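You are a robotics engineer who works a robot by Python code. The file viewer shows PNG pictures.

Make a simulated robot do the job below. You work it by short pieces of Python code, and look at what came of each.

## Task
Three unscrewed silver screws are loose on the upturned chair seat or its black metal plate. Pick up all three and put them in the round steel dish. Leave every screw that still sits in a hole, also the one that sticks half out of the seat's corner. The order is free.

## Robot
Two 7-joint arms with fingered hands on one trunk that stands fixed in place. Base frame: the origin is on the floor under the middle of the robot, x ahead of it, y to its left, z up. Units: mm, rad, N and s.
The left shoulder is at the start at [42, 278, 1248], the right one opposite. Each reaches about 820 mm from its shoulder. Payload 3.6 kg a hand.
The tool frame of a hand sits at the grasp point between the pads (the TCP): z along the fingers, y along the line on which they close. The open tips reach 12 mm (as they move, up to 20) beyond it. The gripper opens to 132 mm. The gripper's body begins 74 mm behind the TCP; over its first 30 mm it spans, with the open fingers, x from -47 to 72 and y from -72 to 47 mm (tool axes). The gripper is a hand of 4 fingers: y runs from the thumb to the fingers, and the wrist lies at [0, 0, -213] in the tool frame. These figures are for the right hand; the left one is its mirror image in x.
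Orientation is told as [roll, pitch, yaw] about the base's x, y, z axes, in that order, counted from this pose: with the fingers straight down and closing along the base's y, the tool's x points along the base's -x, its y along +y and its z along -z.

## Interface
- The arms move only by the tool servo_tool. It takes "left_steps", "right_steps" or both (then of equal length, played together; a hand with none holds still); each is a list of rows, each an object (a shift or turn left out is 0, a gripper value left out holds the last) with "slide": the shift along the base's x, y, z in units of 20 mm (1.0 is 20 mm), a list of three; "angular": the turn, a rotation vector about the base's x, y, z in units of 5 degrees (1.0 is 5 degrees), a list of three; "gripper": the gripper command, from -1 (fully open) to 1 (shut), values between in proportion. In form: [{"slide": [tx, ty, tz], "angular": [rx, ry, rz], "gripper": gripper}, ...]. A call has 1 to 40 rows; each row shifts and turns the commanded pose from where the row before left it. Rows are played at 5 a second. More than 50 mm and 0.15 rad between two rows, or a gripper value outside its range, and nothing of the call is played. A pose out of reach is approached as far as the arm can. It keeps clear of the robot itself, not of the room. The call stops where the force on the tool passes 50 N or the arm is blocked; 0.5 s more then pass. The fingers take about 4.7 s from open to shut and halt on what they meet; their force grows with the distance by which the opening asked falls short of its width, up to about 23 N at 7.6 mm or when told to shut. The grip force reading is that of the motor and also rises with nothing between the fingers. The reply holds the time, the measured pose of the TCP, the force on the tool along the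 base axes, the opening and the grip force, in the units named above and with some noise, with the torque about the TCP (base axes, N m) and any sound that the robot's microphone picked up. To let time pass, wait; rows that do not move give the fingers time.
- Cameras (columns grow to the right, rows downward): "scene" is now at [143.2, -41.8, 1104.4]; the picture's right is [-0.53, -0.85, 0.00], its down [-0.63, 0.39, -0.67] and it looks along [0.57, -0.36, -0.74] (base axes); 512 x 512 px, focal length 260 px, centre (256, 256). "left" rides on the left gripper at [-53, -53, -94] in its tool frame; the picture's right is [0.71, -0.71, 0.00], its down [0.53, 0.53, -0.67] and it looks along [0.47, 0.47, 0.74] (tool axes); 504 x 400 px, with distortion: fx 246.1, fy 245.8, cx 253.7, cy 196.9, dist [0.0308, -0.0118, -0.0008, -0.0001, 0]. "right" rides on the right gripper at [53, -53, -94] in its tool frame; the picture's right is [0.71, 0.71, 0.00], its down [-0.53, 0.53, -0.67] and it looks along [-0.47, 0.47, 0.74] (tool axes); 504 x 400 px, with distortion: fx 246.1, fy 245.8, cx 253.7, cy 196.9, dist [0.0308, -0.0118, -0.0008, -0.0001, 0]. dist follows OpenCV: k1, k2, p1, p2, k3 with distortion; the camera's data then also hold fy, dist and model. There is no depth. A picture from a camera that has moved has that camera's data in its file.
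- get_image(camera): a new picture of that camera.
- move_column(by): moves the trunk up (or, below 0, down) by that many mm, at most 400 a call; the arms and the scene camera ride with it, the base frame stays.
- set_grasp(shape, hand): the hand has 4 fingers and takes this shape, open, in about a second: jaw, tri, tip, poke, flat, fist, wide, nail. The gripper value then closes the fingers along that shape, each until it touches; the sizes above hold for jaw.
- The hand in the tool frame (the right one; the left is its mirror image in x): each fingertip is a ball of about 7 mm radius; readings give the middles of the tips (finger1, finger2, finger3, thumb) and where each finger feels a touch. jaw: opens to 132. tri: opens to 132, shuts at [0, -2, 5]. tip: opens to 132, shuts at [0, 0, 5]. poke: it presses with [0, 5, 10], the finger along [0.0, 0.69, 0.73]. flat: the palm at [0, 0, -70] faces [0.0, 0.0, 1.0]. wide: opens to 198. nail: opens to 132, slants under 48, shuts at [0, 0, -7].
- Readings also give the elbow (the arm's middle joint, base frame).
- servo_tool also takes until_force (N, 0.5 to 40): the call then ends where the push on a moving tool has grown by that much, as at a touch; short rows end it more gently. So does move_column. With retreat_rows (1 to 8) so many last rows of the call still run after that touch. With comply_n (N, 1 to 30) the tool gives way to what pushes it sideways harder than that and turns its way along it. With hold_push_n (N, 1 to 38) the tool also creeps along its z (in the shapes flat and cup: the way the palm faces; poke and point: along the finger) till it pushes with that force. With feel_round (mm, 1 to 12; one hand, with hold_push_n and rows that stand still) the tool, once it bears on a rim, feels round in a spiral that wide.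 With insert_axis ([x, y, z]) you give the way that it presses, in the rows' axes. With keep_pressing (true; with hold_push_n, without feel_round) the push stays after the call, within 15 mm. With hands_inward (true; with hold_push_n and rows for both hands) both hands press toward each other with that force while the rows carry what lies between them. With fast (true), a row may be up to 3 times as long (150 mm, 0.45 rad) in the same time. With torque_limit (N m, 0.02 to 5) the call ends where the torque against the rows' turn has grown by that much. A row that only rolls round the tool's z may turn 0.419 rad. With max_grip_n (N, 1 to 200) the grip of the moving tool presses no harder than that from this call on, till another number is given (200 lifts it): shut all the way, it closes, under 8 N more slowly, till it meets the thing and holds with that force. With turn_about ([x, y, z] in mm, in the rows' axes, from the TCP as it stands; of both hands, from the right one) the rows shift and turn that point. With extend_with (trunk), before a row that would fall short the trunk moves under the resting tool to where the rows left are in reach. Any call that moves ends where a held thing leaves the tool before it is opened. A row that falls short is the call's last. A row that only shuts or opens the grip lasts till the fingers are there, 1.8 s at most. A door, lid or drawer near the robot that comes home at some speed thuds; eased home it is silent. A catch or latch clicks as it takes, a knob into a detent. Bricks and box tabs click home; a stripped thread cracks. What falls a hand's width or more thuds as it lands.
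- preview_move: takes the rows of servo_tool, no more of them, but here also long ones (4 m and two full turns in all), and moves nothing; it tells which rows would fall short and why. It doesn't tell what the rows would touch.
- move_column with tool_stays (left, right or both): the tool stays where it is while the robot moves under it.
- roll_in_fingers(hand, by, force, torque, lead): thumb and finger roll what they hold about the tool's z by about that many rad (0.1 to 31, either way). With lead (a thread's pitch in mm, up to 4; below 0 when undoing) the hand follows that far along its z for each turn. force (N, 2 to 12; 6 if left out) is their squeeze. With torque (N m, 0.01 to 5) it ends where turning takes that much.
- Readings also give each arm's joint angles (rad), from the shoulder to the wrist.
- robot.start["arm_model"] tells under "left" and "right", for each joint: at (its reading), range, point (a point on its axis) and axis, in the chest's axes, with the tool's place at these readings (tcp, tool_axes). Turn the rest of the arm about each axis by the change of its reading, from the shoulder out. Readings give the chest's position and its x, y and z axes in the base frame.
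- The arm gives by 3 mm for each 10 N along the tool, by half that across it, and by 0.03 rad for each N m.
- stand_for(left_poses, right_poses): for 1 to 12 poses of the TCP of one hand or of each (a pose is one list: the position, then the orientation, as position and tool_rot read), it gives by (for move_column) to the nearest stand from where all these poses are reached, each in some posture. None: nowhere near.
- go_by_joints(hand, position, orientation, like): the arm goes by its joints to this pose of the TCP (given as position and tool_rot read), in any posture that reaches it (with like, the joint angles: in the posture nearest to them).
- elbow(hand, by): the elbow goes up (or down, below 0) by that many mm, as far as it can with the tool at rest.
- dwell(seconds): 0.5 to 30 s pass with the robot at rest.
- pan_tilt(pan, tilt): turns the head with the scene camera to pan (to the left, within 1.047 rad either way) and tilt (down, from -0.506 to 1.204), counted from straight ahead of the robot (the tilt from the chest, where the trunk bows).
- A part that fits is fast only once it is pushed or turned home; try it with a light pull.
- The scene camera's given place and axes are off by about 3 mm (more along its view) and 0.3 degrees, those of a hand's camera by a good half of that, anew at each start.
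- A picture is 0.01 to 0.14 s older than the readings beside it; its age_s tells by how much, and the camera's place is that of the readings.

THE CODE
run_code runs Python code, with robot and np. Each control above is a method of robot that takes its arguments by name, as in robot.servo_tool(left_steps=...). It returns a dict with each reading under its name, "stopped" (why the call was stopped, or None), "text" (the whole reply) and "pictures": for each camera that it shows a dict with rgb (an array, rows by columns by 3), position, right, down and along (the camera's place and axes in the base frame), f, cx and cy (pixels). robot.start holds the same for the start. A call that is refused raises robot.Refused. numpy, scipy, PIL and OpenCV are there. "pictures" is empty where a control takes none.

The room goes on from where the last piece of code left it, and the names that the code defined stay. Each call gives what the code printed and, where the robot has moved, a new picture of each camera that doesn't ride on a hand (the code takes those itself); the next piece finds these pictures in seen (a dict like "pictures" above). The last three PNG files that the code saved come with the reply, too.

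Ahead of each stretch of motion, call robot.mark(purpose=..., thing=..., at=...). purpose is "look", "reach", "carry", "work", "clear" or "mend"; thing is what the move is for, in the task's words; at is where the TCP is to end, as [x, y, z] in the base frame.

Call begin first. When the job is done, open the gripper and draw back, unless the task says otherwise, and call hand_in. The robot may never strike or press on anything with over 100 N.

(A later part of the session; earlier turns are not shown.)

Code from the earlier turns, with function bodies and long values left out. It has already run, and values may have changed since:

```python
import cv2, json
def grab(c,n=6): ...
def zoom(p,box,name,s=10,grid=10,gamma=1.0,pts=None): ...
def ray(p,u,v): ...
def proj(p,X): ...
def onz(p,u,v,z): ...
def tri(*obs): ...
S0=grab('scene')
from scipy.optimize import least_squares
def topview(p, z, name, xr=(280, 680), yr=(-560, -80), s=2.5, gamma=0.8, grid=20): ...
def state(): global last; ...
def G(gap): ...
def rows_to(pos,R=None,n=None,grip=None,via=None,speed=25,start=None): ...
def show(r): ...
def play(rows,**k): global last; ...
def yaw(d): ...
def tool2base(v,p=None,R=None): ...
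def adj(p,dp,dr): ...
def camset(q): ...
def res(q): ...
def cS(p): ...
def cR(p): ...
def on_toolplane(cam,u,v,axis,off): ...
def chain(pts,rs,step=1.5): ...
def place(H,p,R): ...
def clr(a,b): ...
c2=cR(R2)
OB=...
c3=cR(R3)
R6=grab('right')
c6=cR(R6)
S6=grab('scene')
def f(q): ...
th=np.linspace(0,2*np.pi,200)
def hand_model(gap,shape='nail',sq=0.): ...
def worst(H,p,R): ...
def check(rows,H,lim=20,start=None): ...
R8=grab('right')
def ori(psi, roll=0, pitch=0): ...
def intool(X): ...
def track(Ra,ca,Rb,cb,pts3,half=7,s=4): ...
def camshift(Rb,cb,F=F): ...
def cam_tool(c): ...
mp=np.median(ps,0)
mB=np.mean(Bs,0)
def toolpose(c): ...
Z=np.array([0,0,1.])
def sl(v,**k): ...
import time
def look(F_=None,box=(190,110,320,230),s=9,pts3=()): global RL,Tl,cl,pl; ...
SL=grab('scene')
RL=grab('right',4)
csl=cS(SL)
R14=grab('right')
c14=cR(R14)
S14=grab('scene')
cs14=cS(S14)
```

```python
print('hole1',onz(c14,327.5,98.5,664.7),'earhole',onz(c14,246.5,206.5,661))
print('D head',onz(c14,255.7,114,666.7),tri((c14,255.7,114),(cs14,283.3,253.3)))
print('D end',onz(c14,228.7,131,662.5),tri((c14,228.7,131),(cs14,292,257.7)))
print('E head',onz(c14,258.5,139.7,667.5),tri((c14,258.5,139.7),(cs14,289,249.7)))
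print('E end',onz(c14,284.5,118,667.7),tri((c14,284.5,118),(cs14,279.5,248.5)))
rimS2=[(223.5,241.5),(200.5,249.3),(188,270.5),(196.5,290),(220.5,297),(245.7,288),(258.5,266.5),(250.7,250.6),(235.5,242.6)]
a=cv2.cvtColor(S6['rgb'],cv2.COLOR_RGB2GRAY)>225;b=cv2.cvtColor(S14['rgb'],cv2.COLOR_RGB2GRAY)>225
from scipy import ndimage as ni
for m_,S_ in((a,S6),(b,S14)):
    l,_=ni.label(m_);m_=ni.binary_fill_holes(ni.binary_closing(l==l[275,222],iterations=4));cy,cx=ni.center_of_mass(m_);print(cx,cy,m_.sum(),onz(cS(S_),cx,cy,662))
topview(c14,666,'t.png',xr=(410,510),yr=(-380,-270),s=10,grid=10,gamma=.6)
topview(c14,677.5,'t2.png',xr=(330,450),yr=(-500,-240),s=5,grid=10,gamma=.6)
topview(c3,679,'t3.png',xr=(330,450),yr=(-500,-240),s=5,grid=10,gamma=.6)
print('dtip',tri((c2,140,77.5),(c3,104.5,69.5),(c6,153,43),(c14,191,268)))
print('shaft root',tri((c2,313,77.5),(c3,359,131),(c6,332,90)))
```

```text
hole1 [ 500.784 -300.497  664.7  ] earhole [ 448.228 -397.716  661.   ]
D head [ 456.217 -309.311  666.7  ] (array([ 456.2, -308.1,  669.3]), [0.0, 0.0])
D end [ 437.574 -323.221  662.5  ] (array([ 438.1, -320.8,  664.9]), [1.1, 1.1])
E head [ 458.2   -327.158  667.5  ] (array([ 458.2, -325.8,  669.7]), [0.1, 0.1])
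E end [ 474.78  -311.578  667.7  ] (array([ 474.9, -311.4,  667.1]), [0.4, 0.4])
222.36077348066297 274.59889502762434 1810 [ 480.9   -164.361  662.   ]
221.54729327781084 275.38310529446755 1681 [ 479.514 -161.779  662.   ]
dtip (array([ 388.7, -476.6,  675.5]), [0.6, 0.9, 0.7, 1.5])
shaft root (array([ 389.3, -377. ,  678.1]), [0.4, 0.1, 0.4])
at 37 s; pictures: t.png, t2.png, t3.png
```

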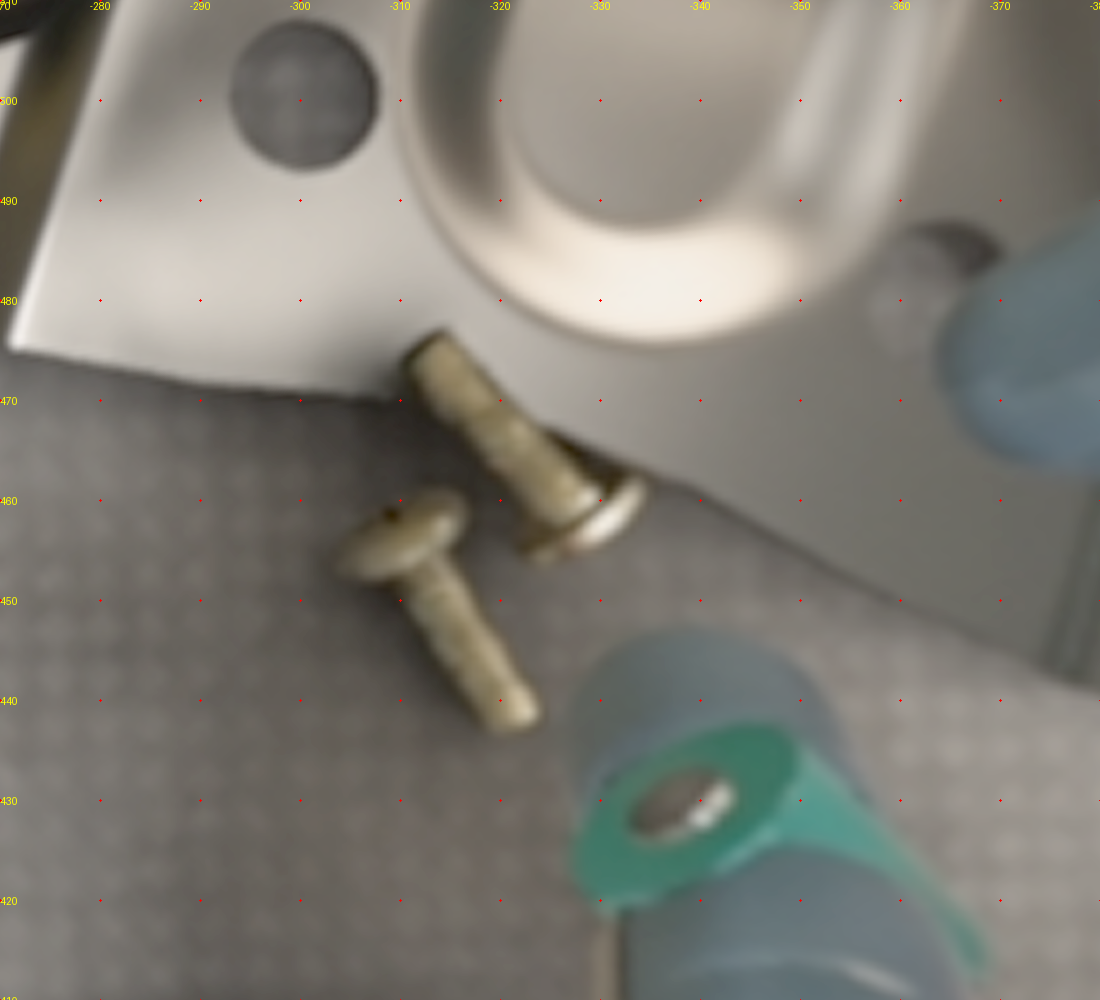

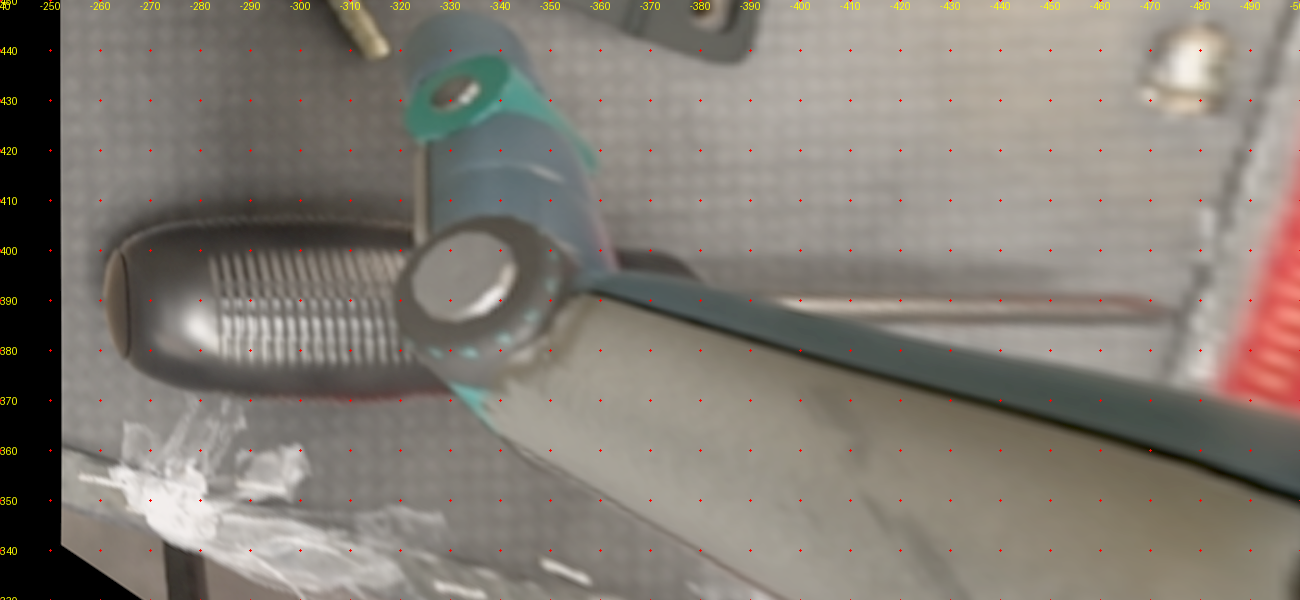

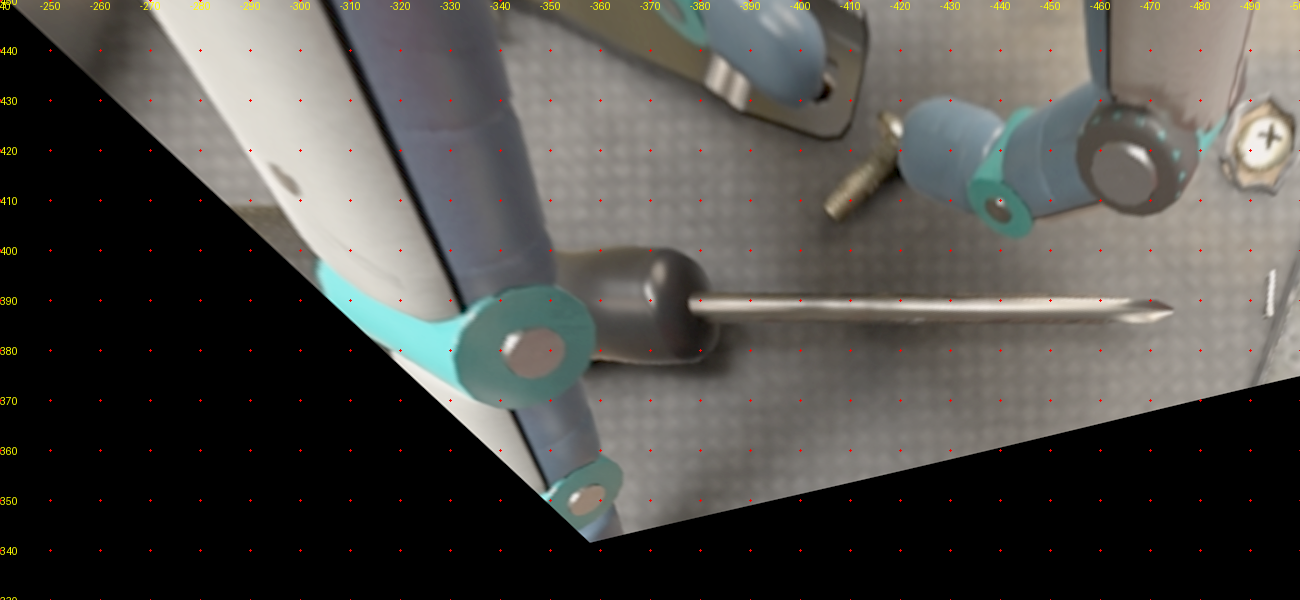

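```python
DC=np.array([479.3,-167.])
def mkdish():OB['dish']=np.vstack([np.c_[DC[0]+rr*np.cos(th),DC[1]+rr*np.sin(th),np.full(200,zz),np.full(200,.7)] for rr,zz in zip(np.linspace(60,75,10),np.linspace(661.5,689,10))])
mkdish();OB.pop('B',None)
OB['handle']=chain([(389,-369,677.5),(389,-350,677.5),(389,-315,677.5),(389,-285,677.5),(389,-273,677.5)],[12,11.5,18,18,14])
DH=np.array([456.8,-308.7,666.8]);DT=np.array([438.3,-322,662.6]);EH=np.array([459,-326.5,667.]);ET=np.array([475.3,-311,667.7])
ea=(ET-EH)*[1,1,0];ea/=np.linalg.norm(ea)
RE=ori(-130,4,0)
for al,z,sq,g in((23,688,0,15),(23,678,0,15),(23,666,0,15),(9.5,665,0,15),(9.5,665,1,0),(9.5,680,1,0)):
    pp=EH+al*ea;pp[2]=z;print(al,z,sq,{k:round(v,1) for k,v in worst(hand_model(g,'nail',sq),pp,RE).items() if v<15})
st=EH+23*ea;st[2]=686
robot.mark(purpose="reach",thing="loose silver screw on the plate's edge",at=st.tolist())
last=robot.set_grasp(shape='nail',hand='right')
r=play(rows_to(st,RE,n=20,grip=G(15),via=[[st[0],st[1],725]]),max_grip_n=200)
time.sleep(.5)
F3=np.array([[481.7,-363.5,665],[493.4,-251.3,661.5],[476,-268,664],[505,-272,664],[501.6,-299.4,664.5]])
look(F3,box=(190,100,320,220),pts3=[DH,DT,EH,ET])
zoom(RL,(0,0,504,400),'r.png',s=2,grid=50,gamma=.8)
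```

```text
23 688 0 {('f1', 'dish'): 9.2}
23 678 0 {('f1', 'dish'): 7.4, ('f3', 'handle'): 10.7}
23 666 0 {('f1', 'dish'): 8.0, ('f3', 'shaft'): 14.5, ('f3', 'handle'): 9.2}
9.5 665 0 {('f1', 'dish'): 11.3, ('f3', 'shaft'): 5.1, ('f3', 'handle'): 6.8}
9.5 665 1 {('f3', 'shaft'): 13.1, ('f3', 'handle'): 7.3}
9.5 680 1 {('f1', 'dish'): 14.1, ('f3', 'shaft'): 11.4, ('f3', 'handle'): 8.0}
stopped: None
time_s: 44.6
right_position: [475.7, -308.8, 687.9]
right_tool_rot: [0.069, 0.002, -2.271]
right_contact_force: [0.7, -0.3, 0.2]
right_wrist_torque: [-0.02, -0.02, 0.01]
right_finger_gap: 15.0
right_finger_force: 0.1
right_shape: nail
right_fingertips: [[93.3, 1.4, -7.0], [-0.2, 13.9, -6.8], [-93.5, 0.3, -5.9], [-0.5, -14.3, -6.8]]
right_joint angles: [0.478, 0.386, -0.466, 1.072, 0.503, -1.333, 1.033]
right_elbow: [196.1, -370.6, 983.4]
right joints allow a turn about the tool's z of: [2.443, -4.363]
chest position: [3.2, 0.2, 1229.1]
[[1.75, -1.0, 0.78], [1.0, -1.5, 0.49], [1.5, -0.75, 0.7], [0.75, -0.75, 0.91], [0.5, -1.25, 0.75]]
shift [-1.089  0.929  0.167] 0.7191522976588748
tcp [ 477.711 -310.679  686.798] true [ 476.622 -309.75   686.965]
at 45 s; pictures: scene, r2.png, r.png
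```

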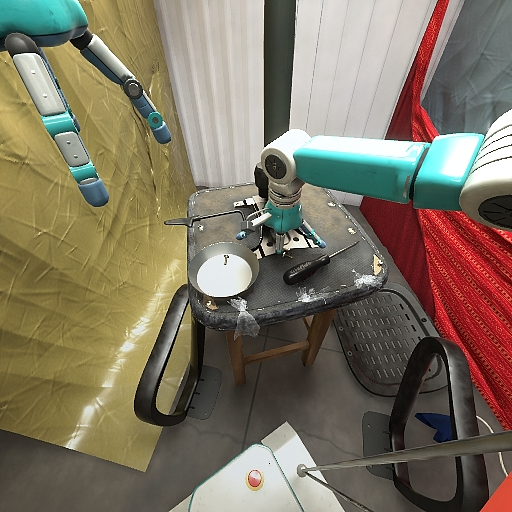

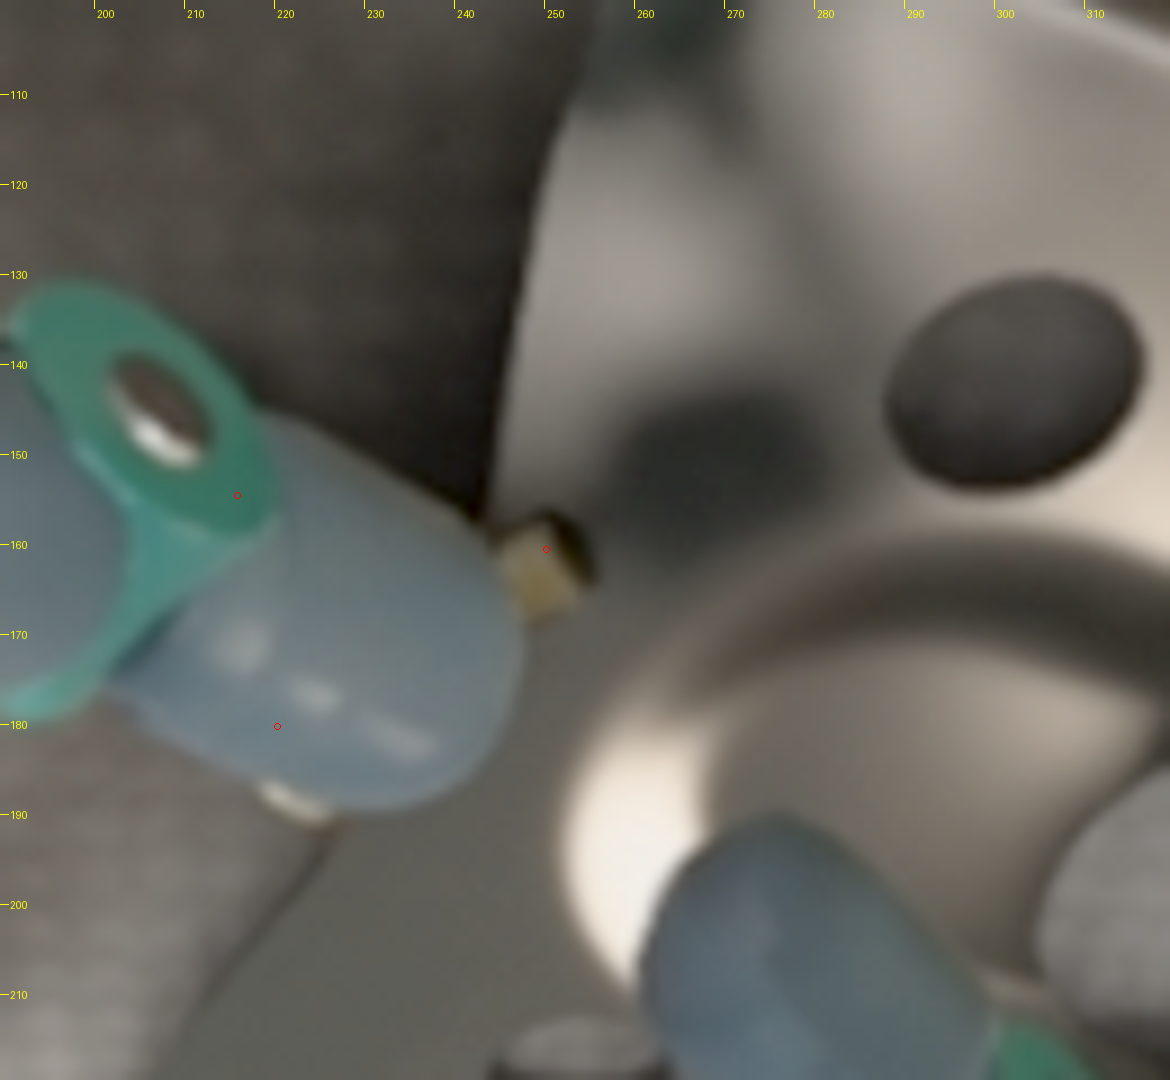

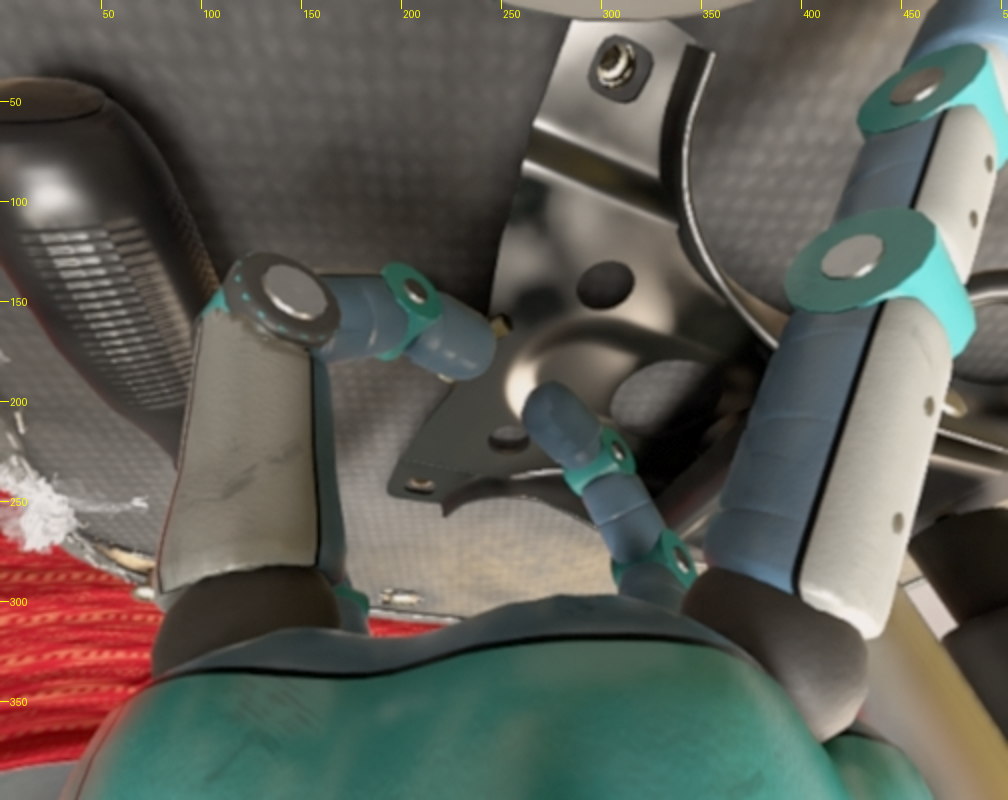

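```python
s0=EH+23*ea;s0[2]=667.3;s1=EH+9.5*ea+[.3,-.3,0];s1[2]=665.8
robot.mark(purpose="reach",thing="loose silver screw on the plate's edge",at=s1.tolist())
Rn=state()[1]
rows=rows_to(s0,None,n=5,start=(pl,Rn))+rows_to(s1,None,n=7,start=(s0,Rn))
r=play(rows,until_force=5);time.sleep(.7)
look(F3,box=(170,110,310,230),s=8,pts3=[DH,DT,EH,ET]);print(Tl.T@(EH-pl),Tl.T@(ET-pl))
SL=grab('scene');zoom(SL,(230,210,345,290),'s.png',s=10,gamma=.7)
```

```text
stopped: None
time_s: 47.4
right_position: [466.3, -320.7, 665.7]
right_tool_rot: [0.07, 0.001, -2.271]
right_contact_force: [-0.2, 0.0, -0.5]
right_wrist_torque: [0.0, -0.05, -0.02]
right_finger_gap: 15.0
right_finger_force: 0.0
right_shape: nail
right_fingertips: [[93.3, 1.4, -7.0], [-0.2, 13.9, -6.8], [-93.5, 0.3, -5.9], [-0.5, -14.3, -6.8]]
right_joint angles: [0.454, 0.386, -0.464, 1.028, 0.499, -1.271, 1.005]
right_elbow: [192.0, -372.3, 975.5]
right joints allow a turn about the tool's z of: [2.618, -4.363]
chest position: [3.2, 0.3, 1229.0]
[[-3.0, 0.75, 0.75], [-3.75, 4.0, -0.01], [-0.5, -0.75, 0.86], [-0.75, -0.5, 0.97], [-1.0, -0.5, 0.94]]
shift [0.37  0.93  0.941] 1.2776319602166353
tcp [ 465.571 -321.127  665.25 ] true [ 465.941 -320.197  666.191]
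[-9.29  -1.186 -0.931] [13.07   1.328 -1.368]
at 47 s; pictures: scene, r2.png, s.png
```

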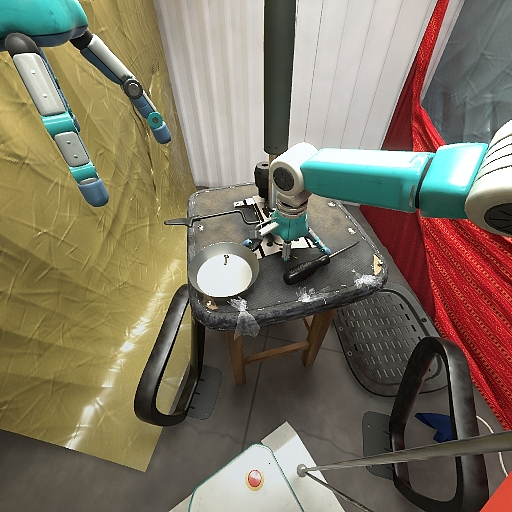

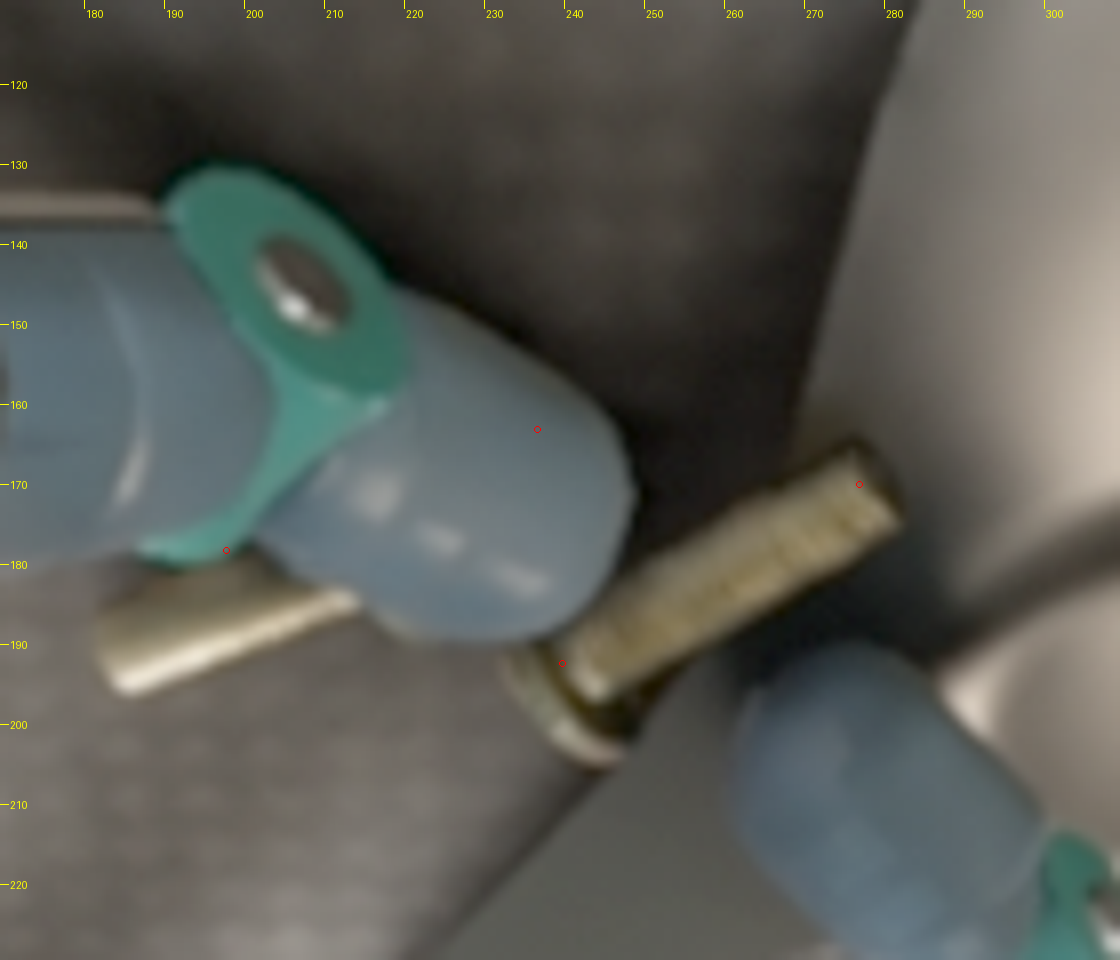

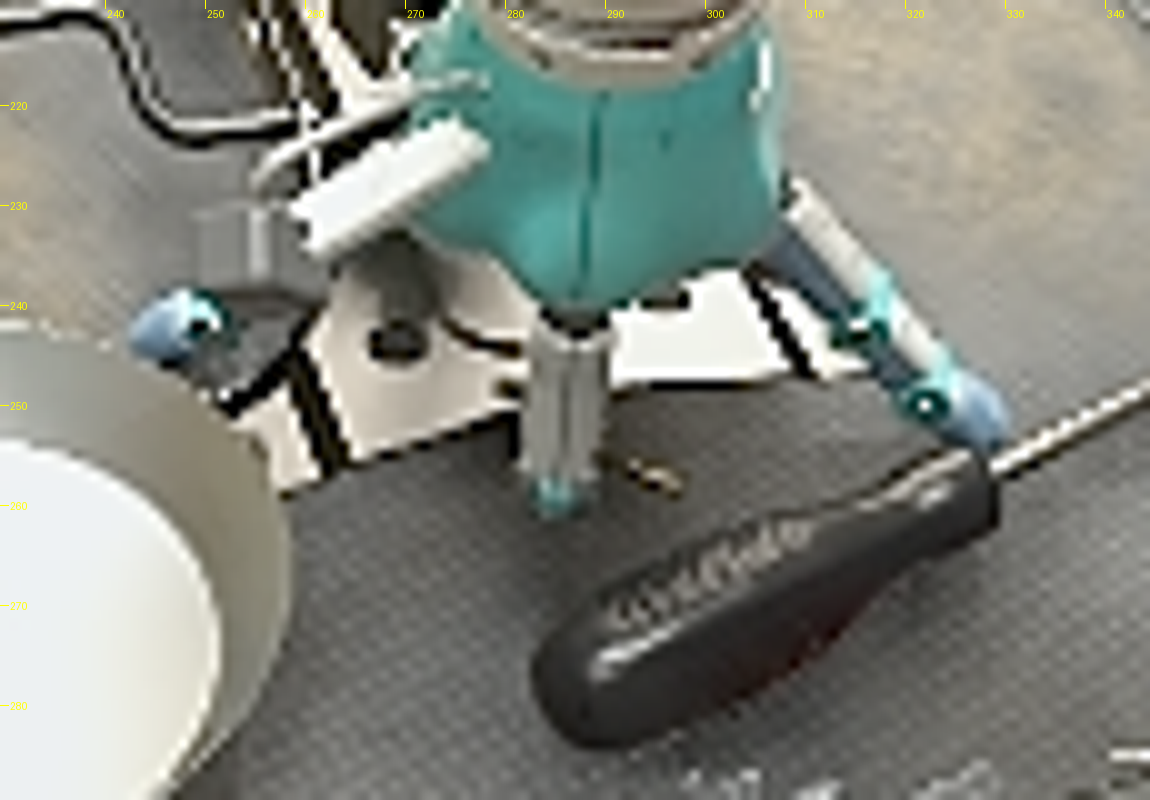

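```python
r=play([sl(-Z)]*5,until_force=2.5)
if r['stopped'] or r['right_contact_force'][2]>1.5:
    r=play([{'gripper':1.0},{}],max_grip_n=5,hold_push_n=3)
time.sleep(.3)
RL=grab('right',4);zoom(RL,(170,110,310,230),'r2.png',s=8,gamma=.6)
```

```text
stopped: stopped in row 3 (right hand): the force on the tool changed by as much as was asked; the commanded pose now lies on the row's line, as far along as the tool got
time_s: 48.6
right_position: [467.1, -319.6, 666.3]
right_tool_rot: [0.07, 0.001, -2.271]
right_contact_force: [1.3, 1.4, 1.6]
right_wrist_torque: [-0.04, 0.03, 0.02]
right_finger_gap: 15.0
right_finger_force: 0.0
right_shape: nail
right_fingertips: [[93.3, 1.4, -7.0], [-0.2, 13.9, -6.8], [-93.5, 0.3, -5.9], [-0.5, -14.3, -6.8]]
right_touch: [-, [0.1, 9.9, 0.5], -, -]
right_joint angles: [0.454, 0.382, -0.464, 1.025, 0.497, -1.269, 1.005]
right_elbow: [189.2, -373.5, 976.2]
right joints allow a turn about the tool's z of: [2.618, -4.363]
chest position: [3.1, 0.3, 1229.0]
stopped in row 3 (right hand): the force on the tool changed by as much as was asked; the commanded pose now lies on the row's line, as far along as the tool got
stopped: None
time_s: 50.0
right_position: [466.8, -319.6, 665.9]
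right_tool_rot: [0.07, -0.001, -2.271]
right_contact_force: [-1.4, -0.1, 2.7]
right_mean force: [-0.45, -0.31, 2.05]
right_wrist_torque: [-0.03, 0.04, 0.02]
right_finger_gap: 1.5
right_finger_force: 4.7
right_shape: nail
right_fingertips: [[88.4, -0.1, -1.9], [0.6, 7.8, -7.3], [-85.6, 0.4, -1.2], [0.4, -6.1, -7.1]]
right_touch: [-, [0.2, 2.6, -6.3], [-85.4, 0.2, 5.5], [0.4, -2.2, -5.7]]
right_joint angles: [0.454, 0.382, -0.464, 1.023, 0.497, -1.269, 1.005]
right_elbow: [187.8, -373.8, 975.9]
right joints allow a turn about the tool's z of: [2.618, -4.363]
chest position: [2.9, 0.3, 1229.1]
at 50 s; pictures: scene, r2.png
```

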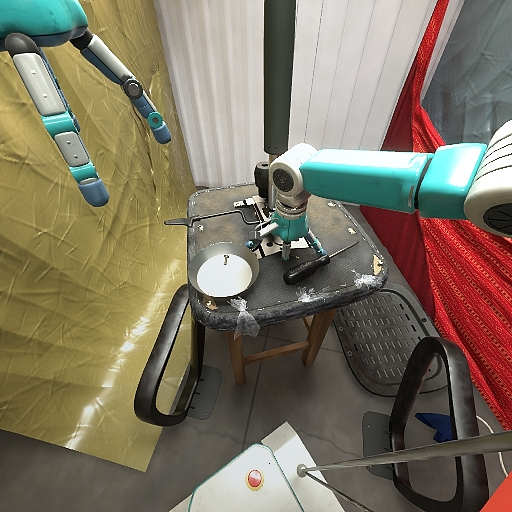

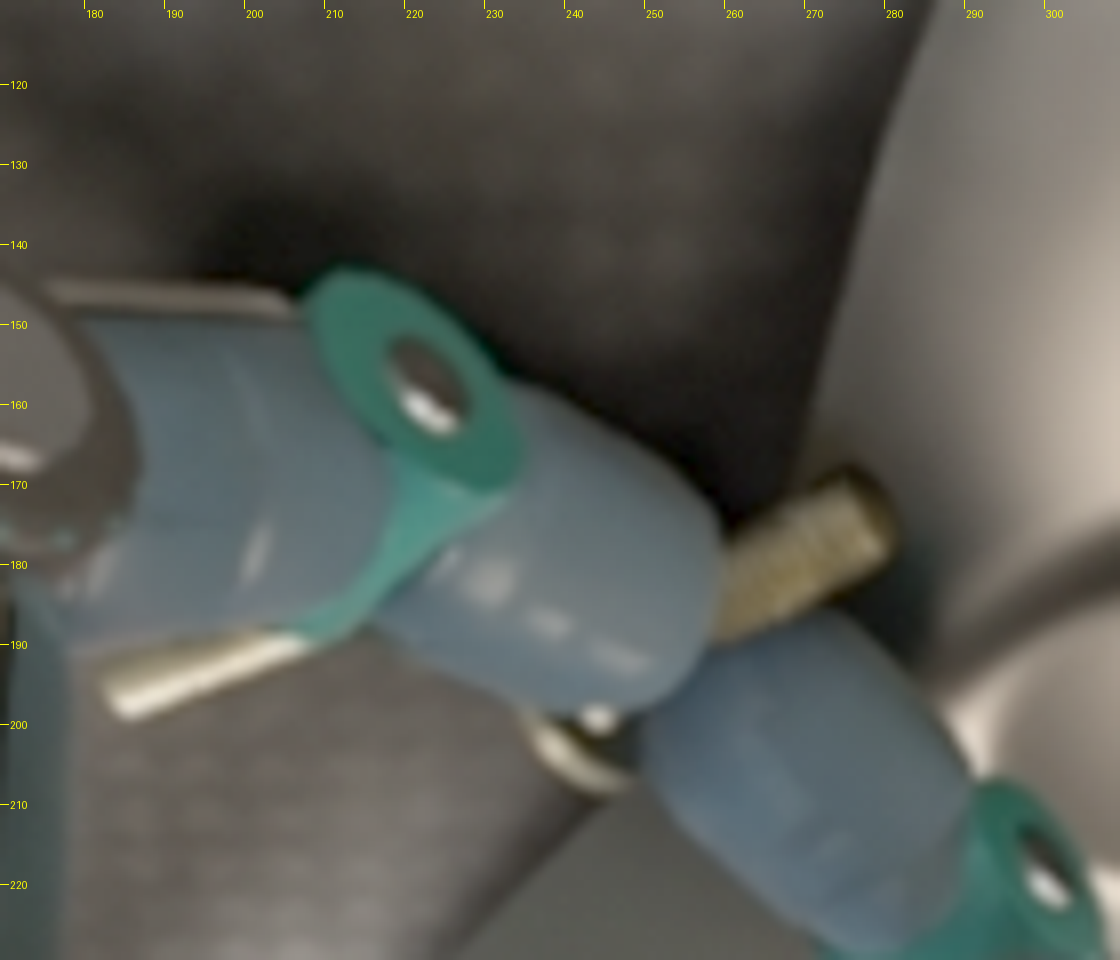

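```python
robot.mark(purpose="carry",thing="second silver screw to the steel dish",at=[467,-320,714])
r=play([sl(6*Z),sl(8*Z),sl(8*Z),sl(14*Z),sl(12*Z)]);time.sleep(.3)
R15=grab('right');c15=cR(R15);S15=grab('scene');cs15=cS(S15)
zoom(R15,(170,100,310,220),'r2.png',s=8,gamma=.6)
zoom(S15,(175,210,345,310),'s.png',s=7,gamma=.7)
zoom(R15,(0,0,504,400),'r.png',s=2,grid=50,gamma=.8)
```

```text
stopped: None
time_s: 51.6
right_position: [465.9, -320.4, 711.7]
right_tool_rot: [0.068, 0.001, -2.271]
right_contact_force: [0.8, -0.6, -0.3]
right_wrist_torque: [-0.04, 0.0, -0.03]
right_finger_gap: 0.5
right_finger_force: 5.5
right_shape: nail
right_fingertips: [[88.4, -0.1, -1.9], [0.0, 6.9, -7.3], [-84.1, 0.3, -0.1], [0.4, -6.1, -7.1]]
right_touch: [-, [-0.3, 2.6, -2.1], -, [0.1, -3.1, -2.8]]
right_joint angles: [0.428, 0.438, -0.436, 1.236, 0.513, -1.431, 1.052]
right_elbow: [181.9, -395.1, 982.9]
right joints allow a turn about the tool's z of: [2.618, -4.538]
chest position: [3.3, 0.3, 1229.1]
at 52 s; pictures: scene, r2.png, s.png, r.png
```

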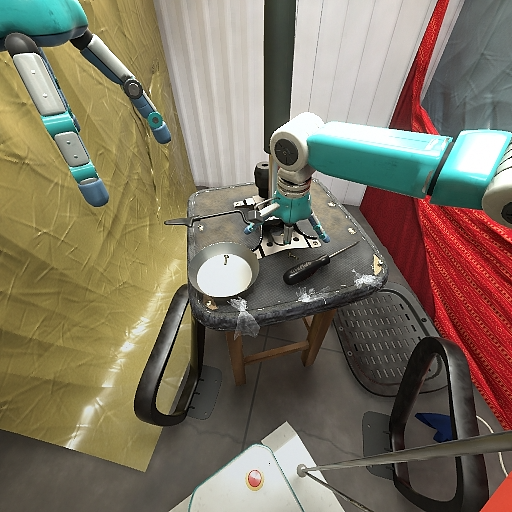

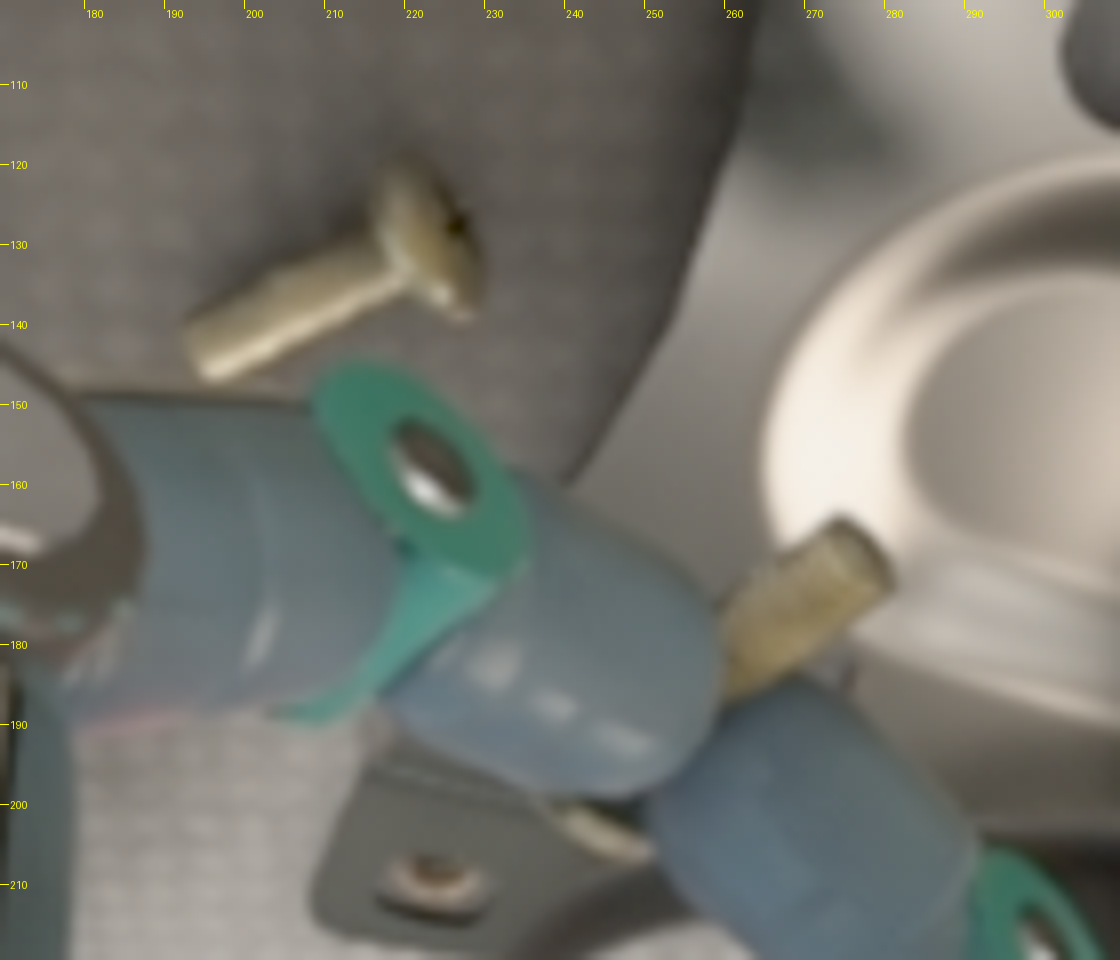

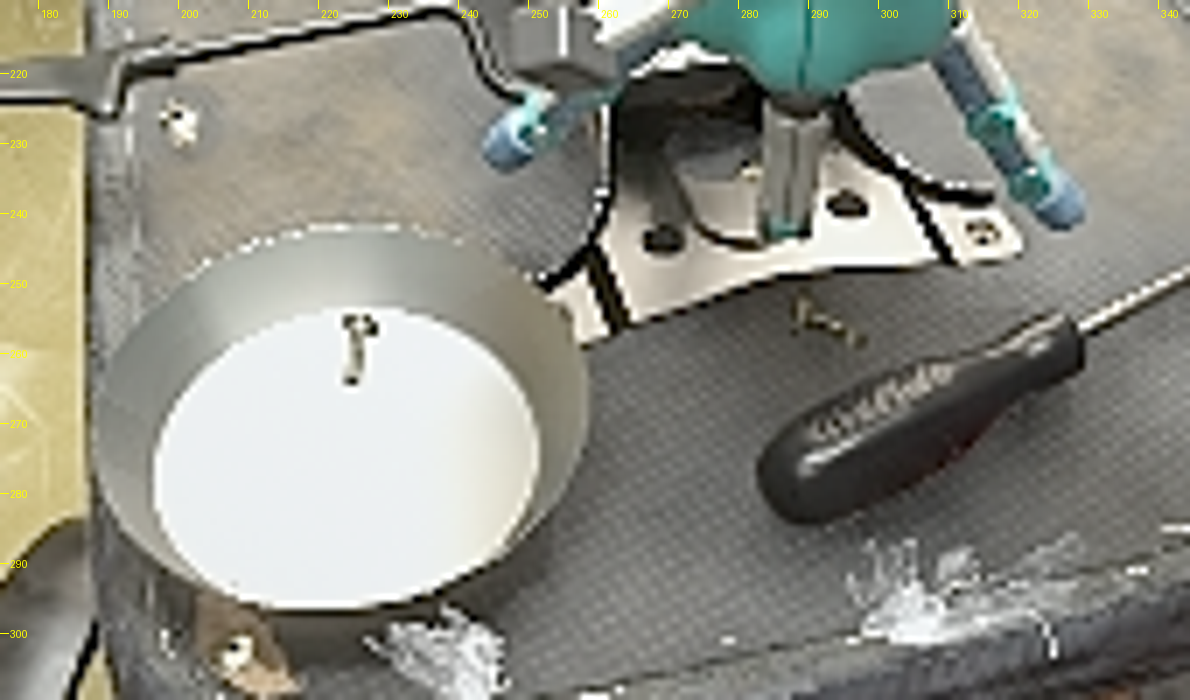

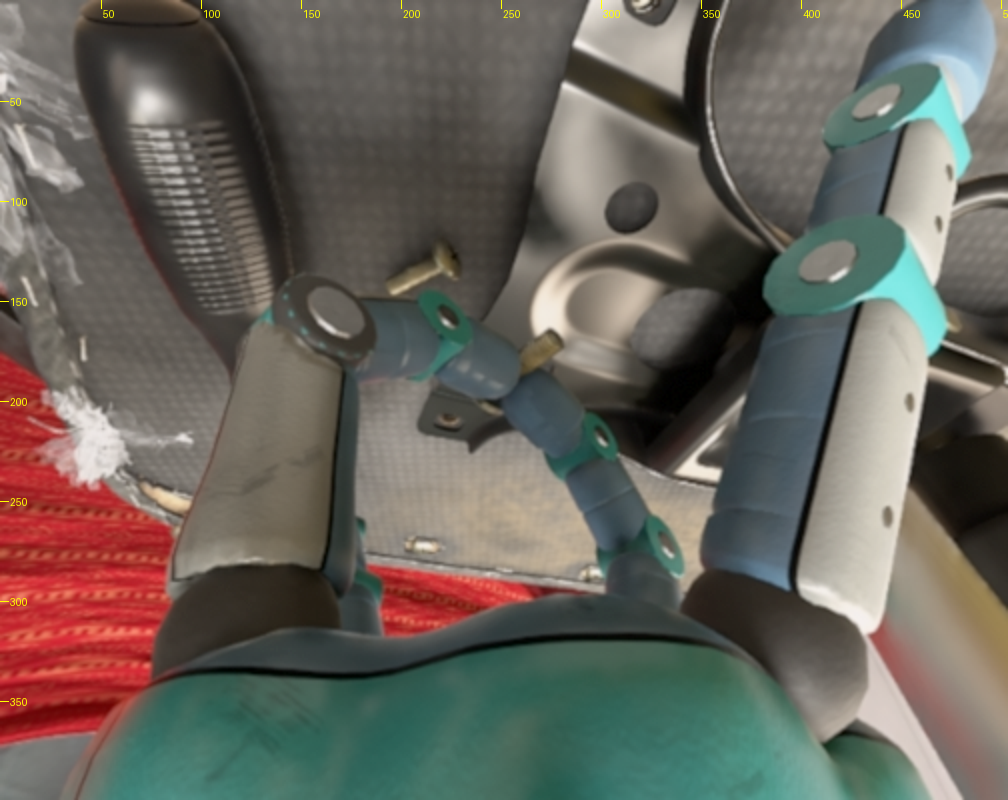

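```python
def dishfit(S):
    g=S['rgb'].min(2)>190;l,_=ni.label(g);m=(l==l[278,222]).astype(np.uint8)
    cn=max(cv2.findContours(m,cv2.RETR_EXTERNAL,cv2.CHAIN_APPROX_NONE)[0],key=len);h=cv2.convexHull(cn)[:,0]
    P_=np.array([onz(cS(S),u_,v_,662)[:2] for u_,v_ in h if v_<291])
    return least_squares(lambda q:np.linalg.norm(P_-q[:2],axis=1)-q[2],[480,-167,60],loss='soft_l1').x
a,b=dishfit(S0),dishfit(S15);print(a,b)
DC=np.array([482,-166.8])+(b-a)[:2];mkdish();print(DC)
OB['C']=chain([onz(cs15,226,256,668),onz(cs15,224.7,264,664.5)],[7,3])
DH=onz(c15,223,129.3,666.8);DT=onz(c15,193.7,143.7,662.6);print(DH,DT,np.degrees(np.arctan2(*(DH-DT)[[1,0]])),onz(c15,315.5,103.5,664.6))
OB['D']=chain([DH,DT],[7,3])
Rd=yaw(-112);dp=np.r_[DC+42*Rd.apply([1,0,0])[:2],674];print(dp)
rows=rows_to(dp,Rd,n=10,via=[[465,-270,722],[dp[0],dp[1],725],[dp[0],dp[1],720],[dp[0],dp[1],705]])
print(check(rows,hand_model(0,'nail',1)))
print({k:round(v,1) for k,v in worst(hand_model(18,'nail',0),dp,Rd).items() if v<20})
```

```text
[ 484.063 -168.039   59.41 ] [ 480.425 -167.949   59.07 ]
[ 478.362 -166.71 ]
[ 450.118 -318.208  666.8  ] [ 431.239 -332.041  662.6  ] 36.23053329520464 [ 502.76  -299.931  664.6  ]
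[ 462.629 -205.651  674.   ]
{('f2', 'dish'): (14.0, array([ 463., -206.,  674.])), ('th', 'dish'): (14.0, array([ 463., -206.,  674.])), ('f1', 'dish'): (12.3, array([ 463., -206.,  674.])), ('f3', 'handle'): (15.0, array([ 463., -206.,  683.]))}
{('f2', 'dish'): 9.7, ('th', 'dish'): 9.7, ('f1', 'dish'): 7.9, ('f3', 'handle'): 12.8}
at 52 s; pictures: none, as the robot has not moved
```

```python
robot.mark(purpose="carry",thing="second silver screw to the steel dish",at=dp.tolist())
r=play(rows)
R16=grab('right',3);zoom(R16,(0,0,504,400),'r.png',s=2,grid=50,gamma=.9)
```

```text
stopped: None
time_s: 53.9
right_position: [462.1, -205.9, 674.2]
right_tool_rot: [0.006, 0.002, -1.955]
right_contact_force: [-0.5, -0.8, -0.2]
right_wrist_torque: [0.04, 0.0, -0.01]
right_finger_gap: 0.6
right_finger_force: 5.1
right_shape: nail
right_fingertips: [[86.8, 0.4, -1.7], [0.0, 6.9, -7.3], [-84.9, -0.2, -0.4], [0.4, -6.1, -7.1]]
right_touch: [-, [0.1, 3.7, -2.3], -, [-0.2, -1.6, -3.0]]
right_joint angles: [0.541, 0.232, -0.583, 0.998, 0.497, -1.337, 0.871]
right_elbow: [210.7, -321.6, 976.7]
right joints allow a turn about the tool's z of: [2.443, -4.189]
chest position: [3.2, 0.3, 1229.1]
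at 54 s; pictures: scene, r.png
```

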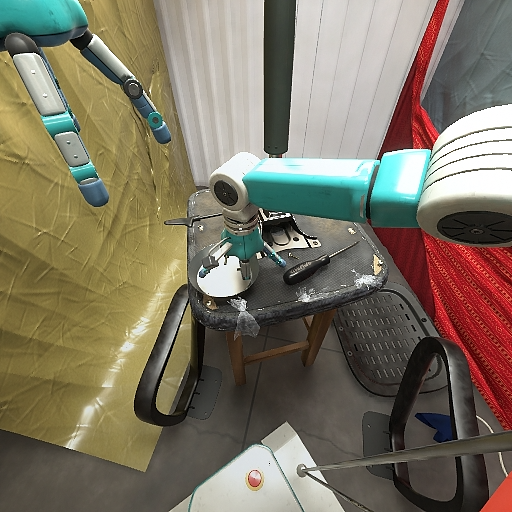

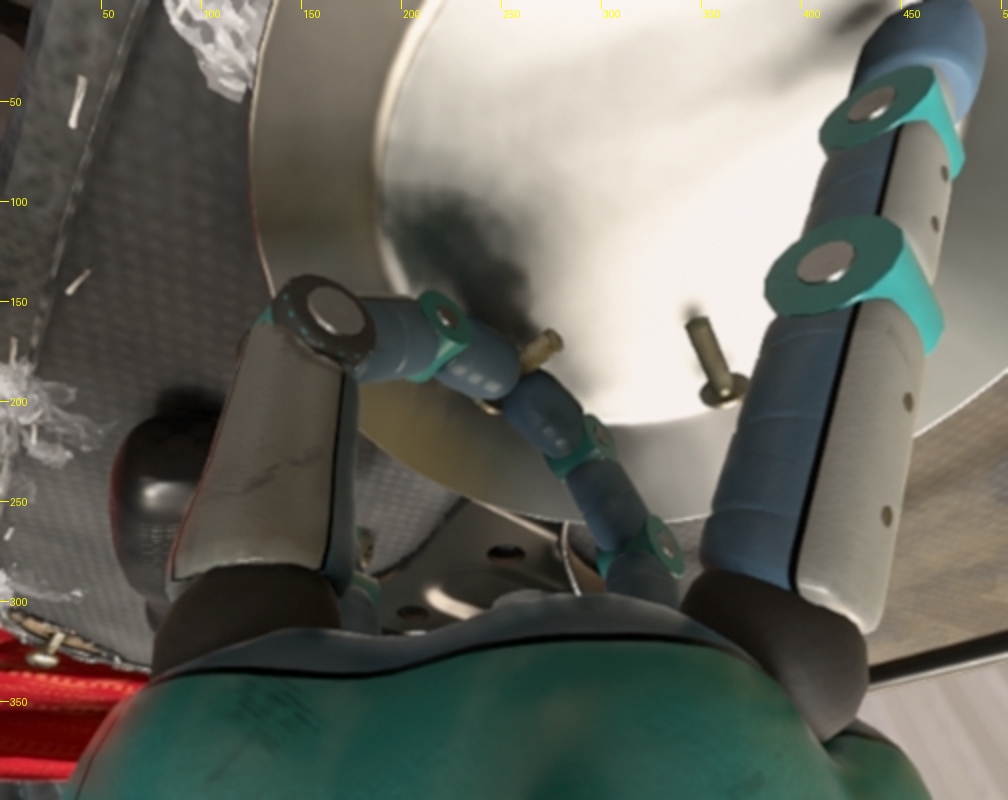

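```python
robot.mark(purpose="clear",thing="second silver screw in the steel dish",at=[459,-215,718])
r=play([{'gripper':G(18)}]+rows_to([459,-215,718],None,n=4,via=[[462.5,-205.5,712]]));time.sleep(.5)
R17=grab('right');S17=grab('scene')
zoom(R17,(0,0,504,400),'r.png',s=2,grid=50,gamma=.9)
zoom(R8,(40,80,190,200),'r2.png',s=7,gamma=.6)
zoom(R6,(340,0,504,200),'r3.png',s=6,gamma=.6,grid=20)
def tp(u_,v_,axis,off):
    c=dict(R6);c['position']=mp;c['right'],c['down'],c['along']=mB.T;o,d=ray(cR(c),u_,v_);return (o+d*(off-o[axis])/d[axis]).round(1)
for uv in [(455,124),(488,31),(411,131),(433,53)]:print(uv,tp(*uv,1,-9),tp(*uv,1,-8))
```

```text
stopped: None
time_s: 56.2
right_position: [460.1, -214.9, 717.5]
right_tool_rot: [0.006, 0.002, -1.957]
right_contact_force: [1.1, 0.1, 0.0]
right_wrist_torque: [-0.02, 0.01, 0.02]
right_finger_gap: 17.8
right_finger_force: 0.0
right_shape: nail
right_fingertips: [[95.8, 0.1, -8.5], [0.2, 15.4, -7.1], [-96.0, 0.0, -9.0], [-0.3, -16.1, -6.4]]
right_joint angles: [0.508, 0.302, -0.555, 1.22, 0.515, -1.494, 0.909]
right_elbow: [204.4, -342.2, 976.5]
right joints allow a turn about the tool's z of: [2.443, -4.363]
chest position: [3.2, 0.3, 1229.1]
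(455, 124) [ 65.   -9.  -46.9] [ 65.3  -8.  -45.9]
(488, 31) [ 82.6  -9.  -26.8] [ 83.3  -8.  -25.3]
(411, 131) [ 59.   -9.  -41.5] [ 59.1  -8.  -40.3]
(433, 53) [ 74.4  -9.  -19.9] [ 74.9  -8.  -18.2]
at 56 s; pictures: scene, r.png, r2.png, r3.png
```

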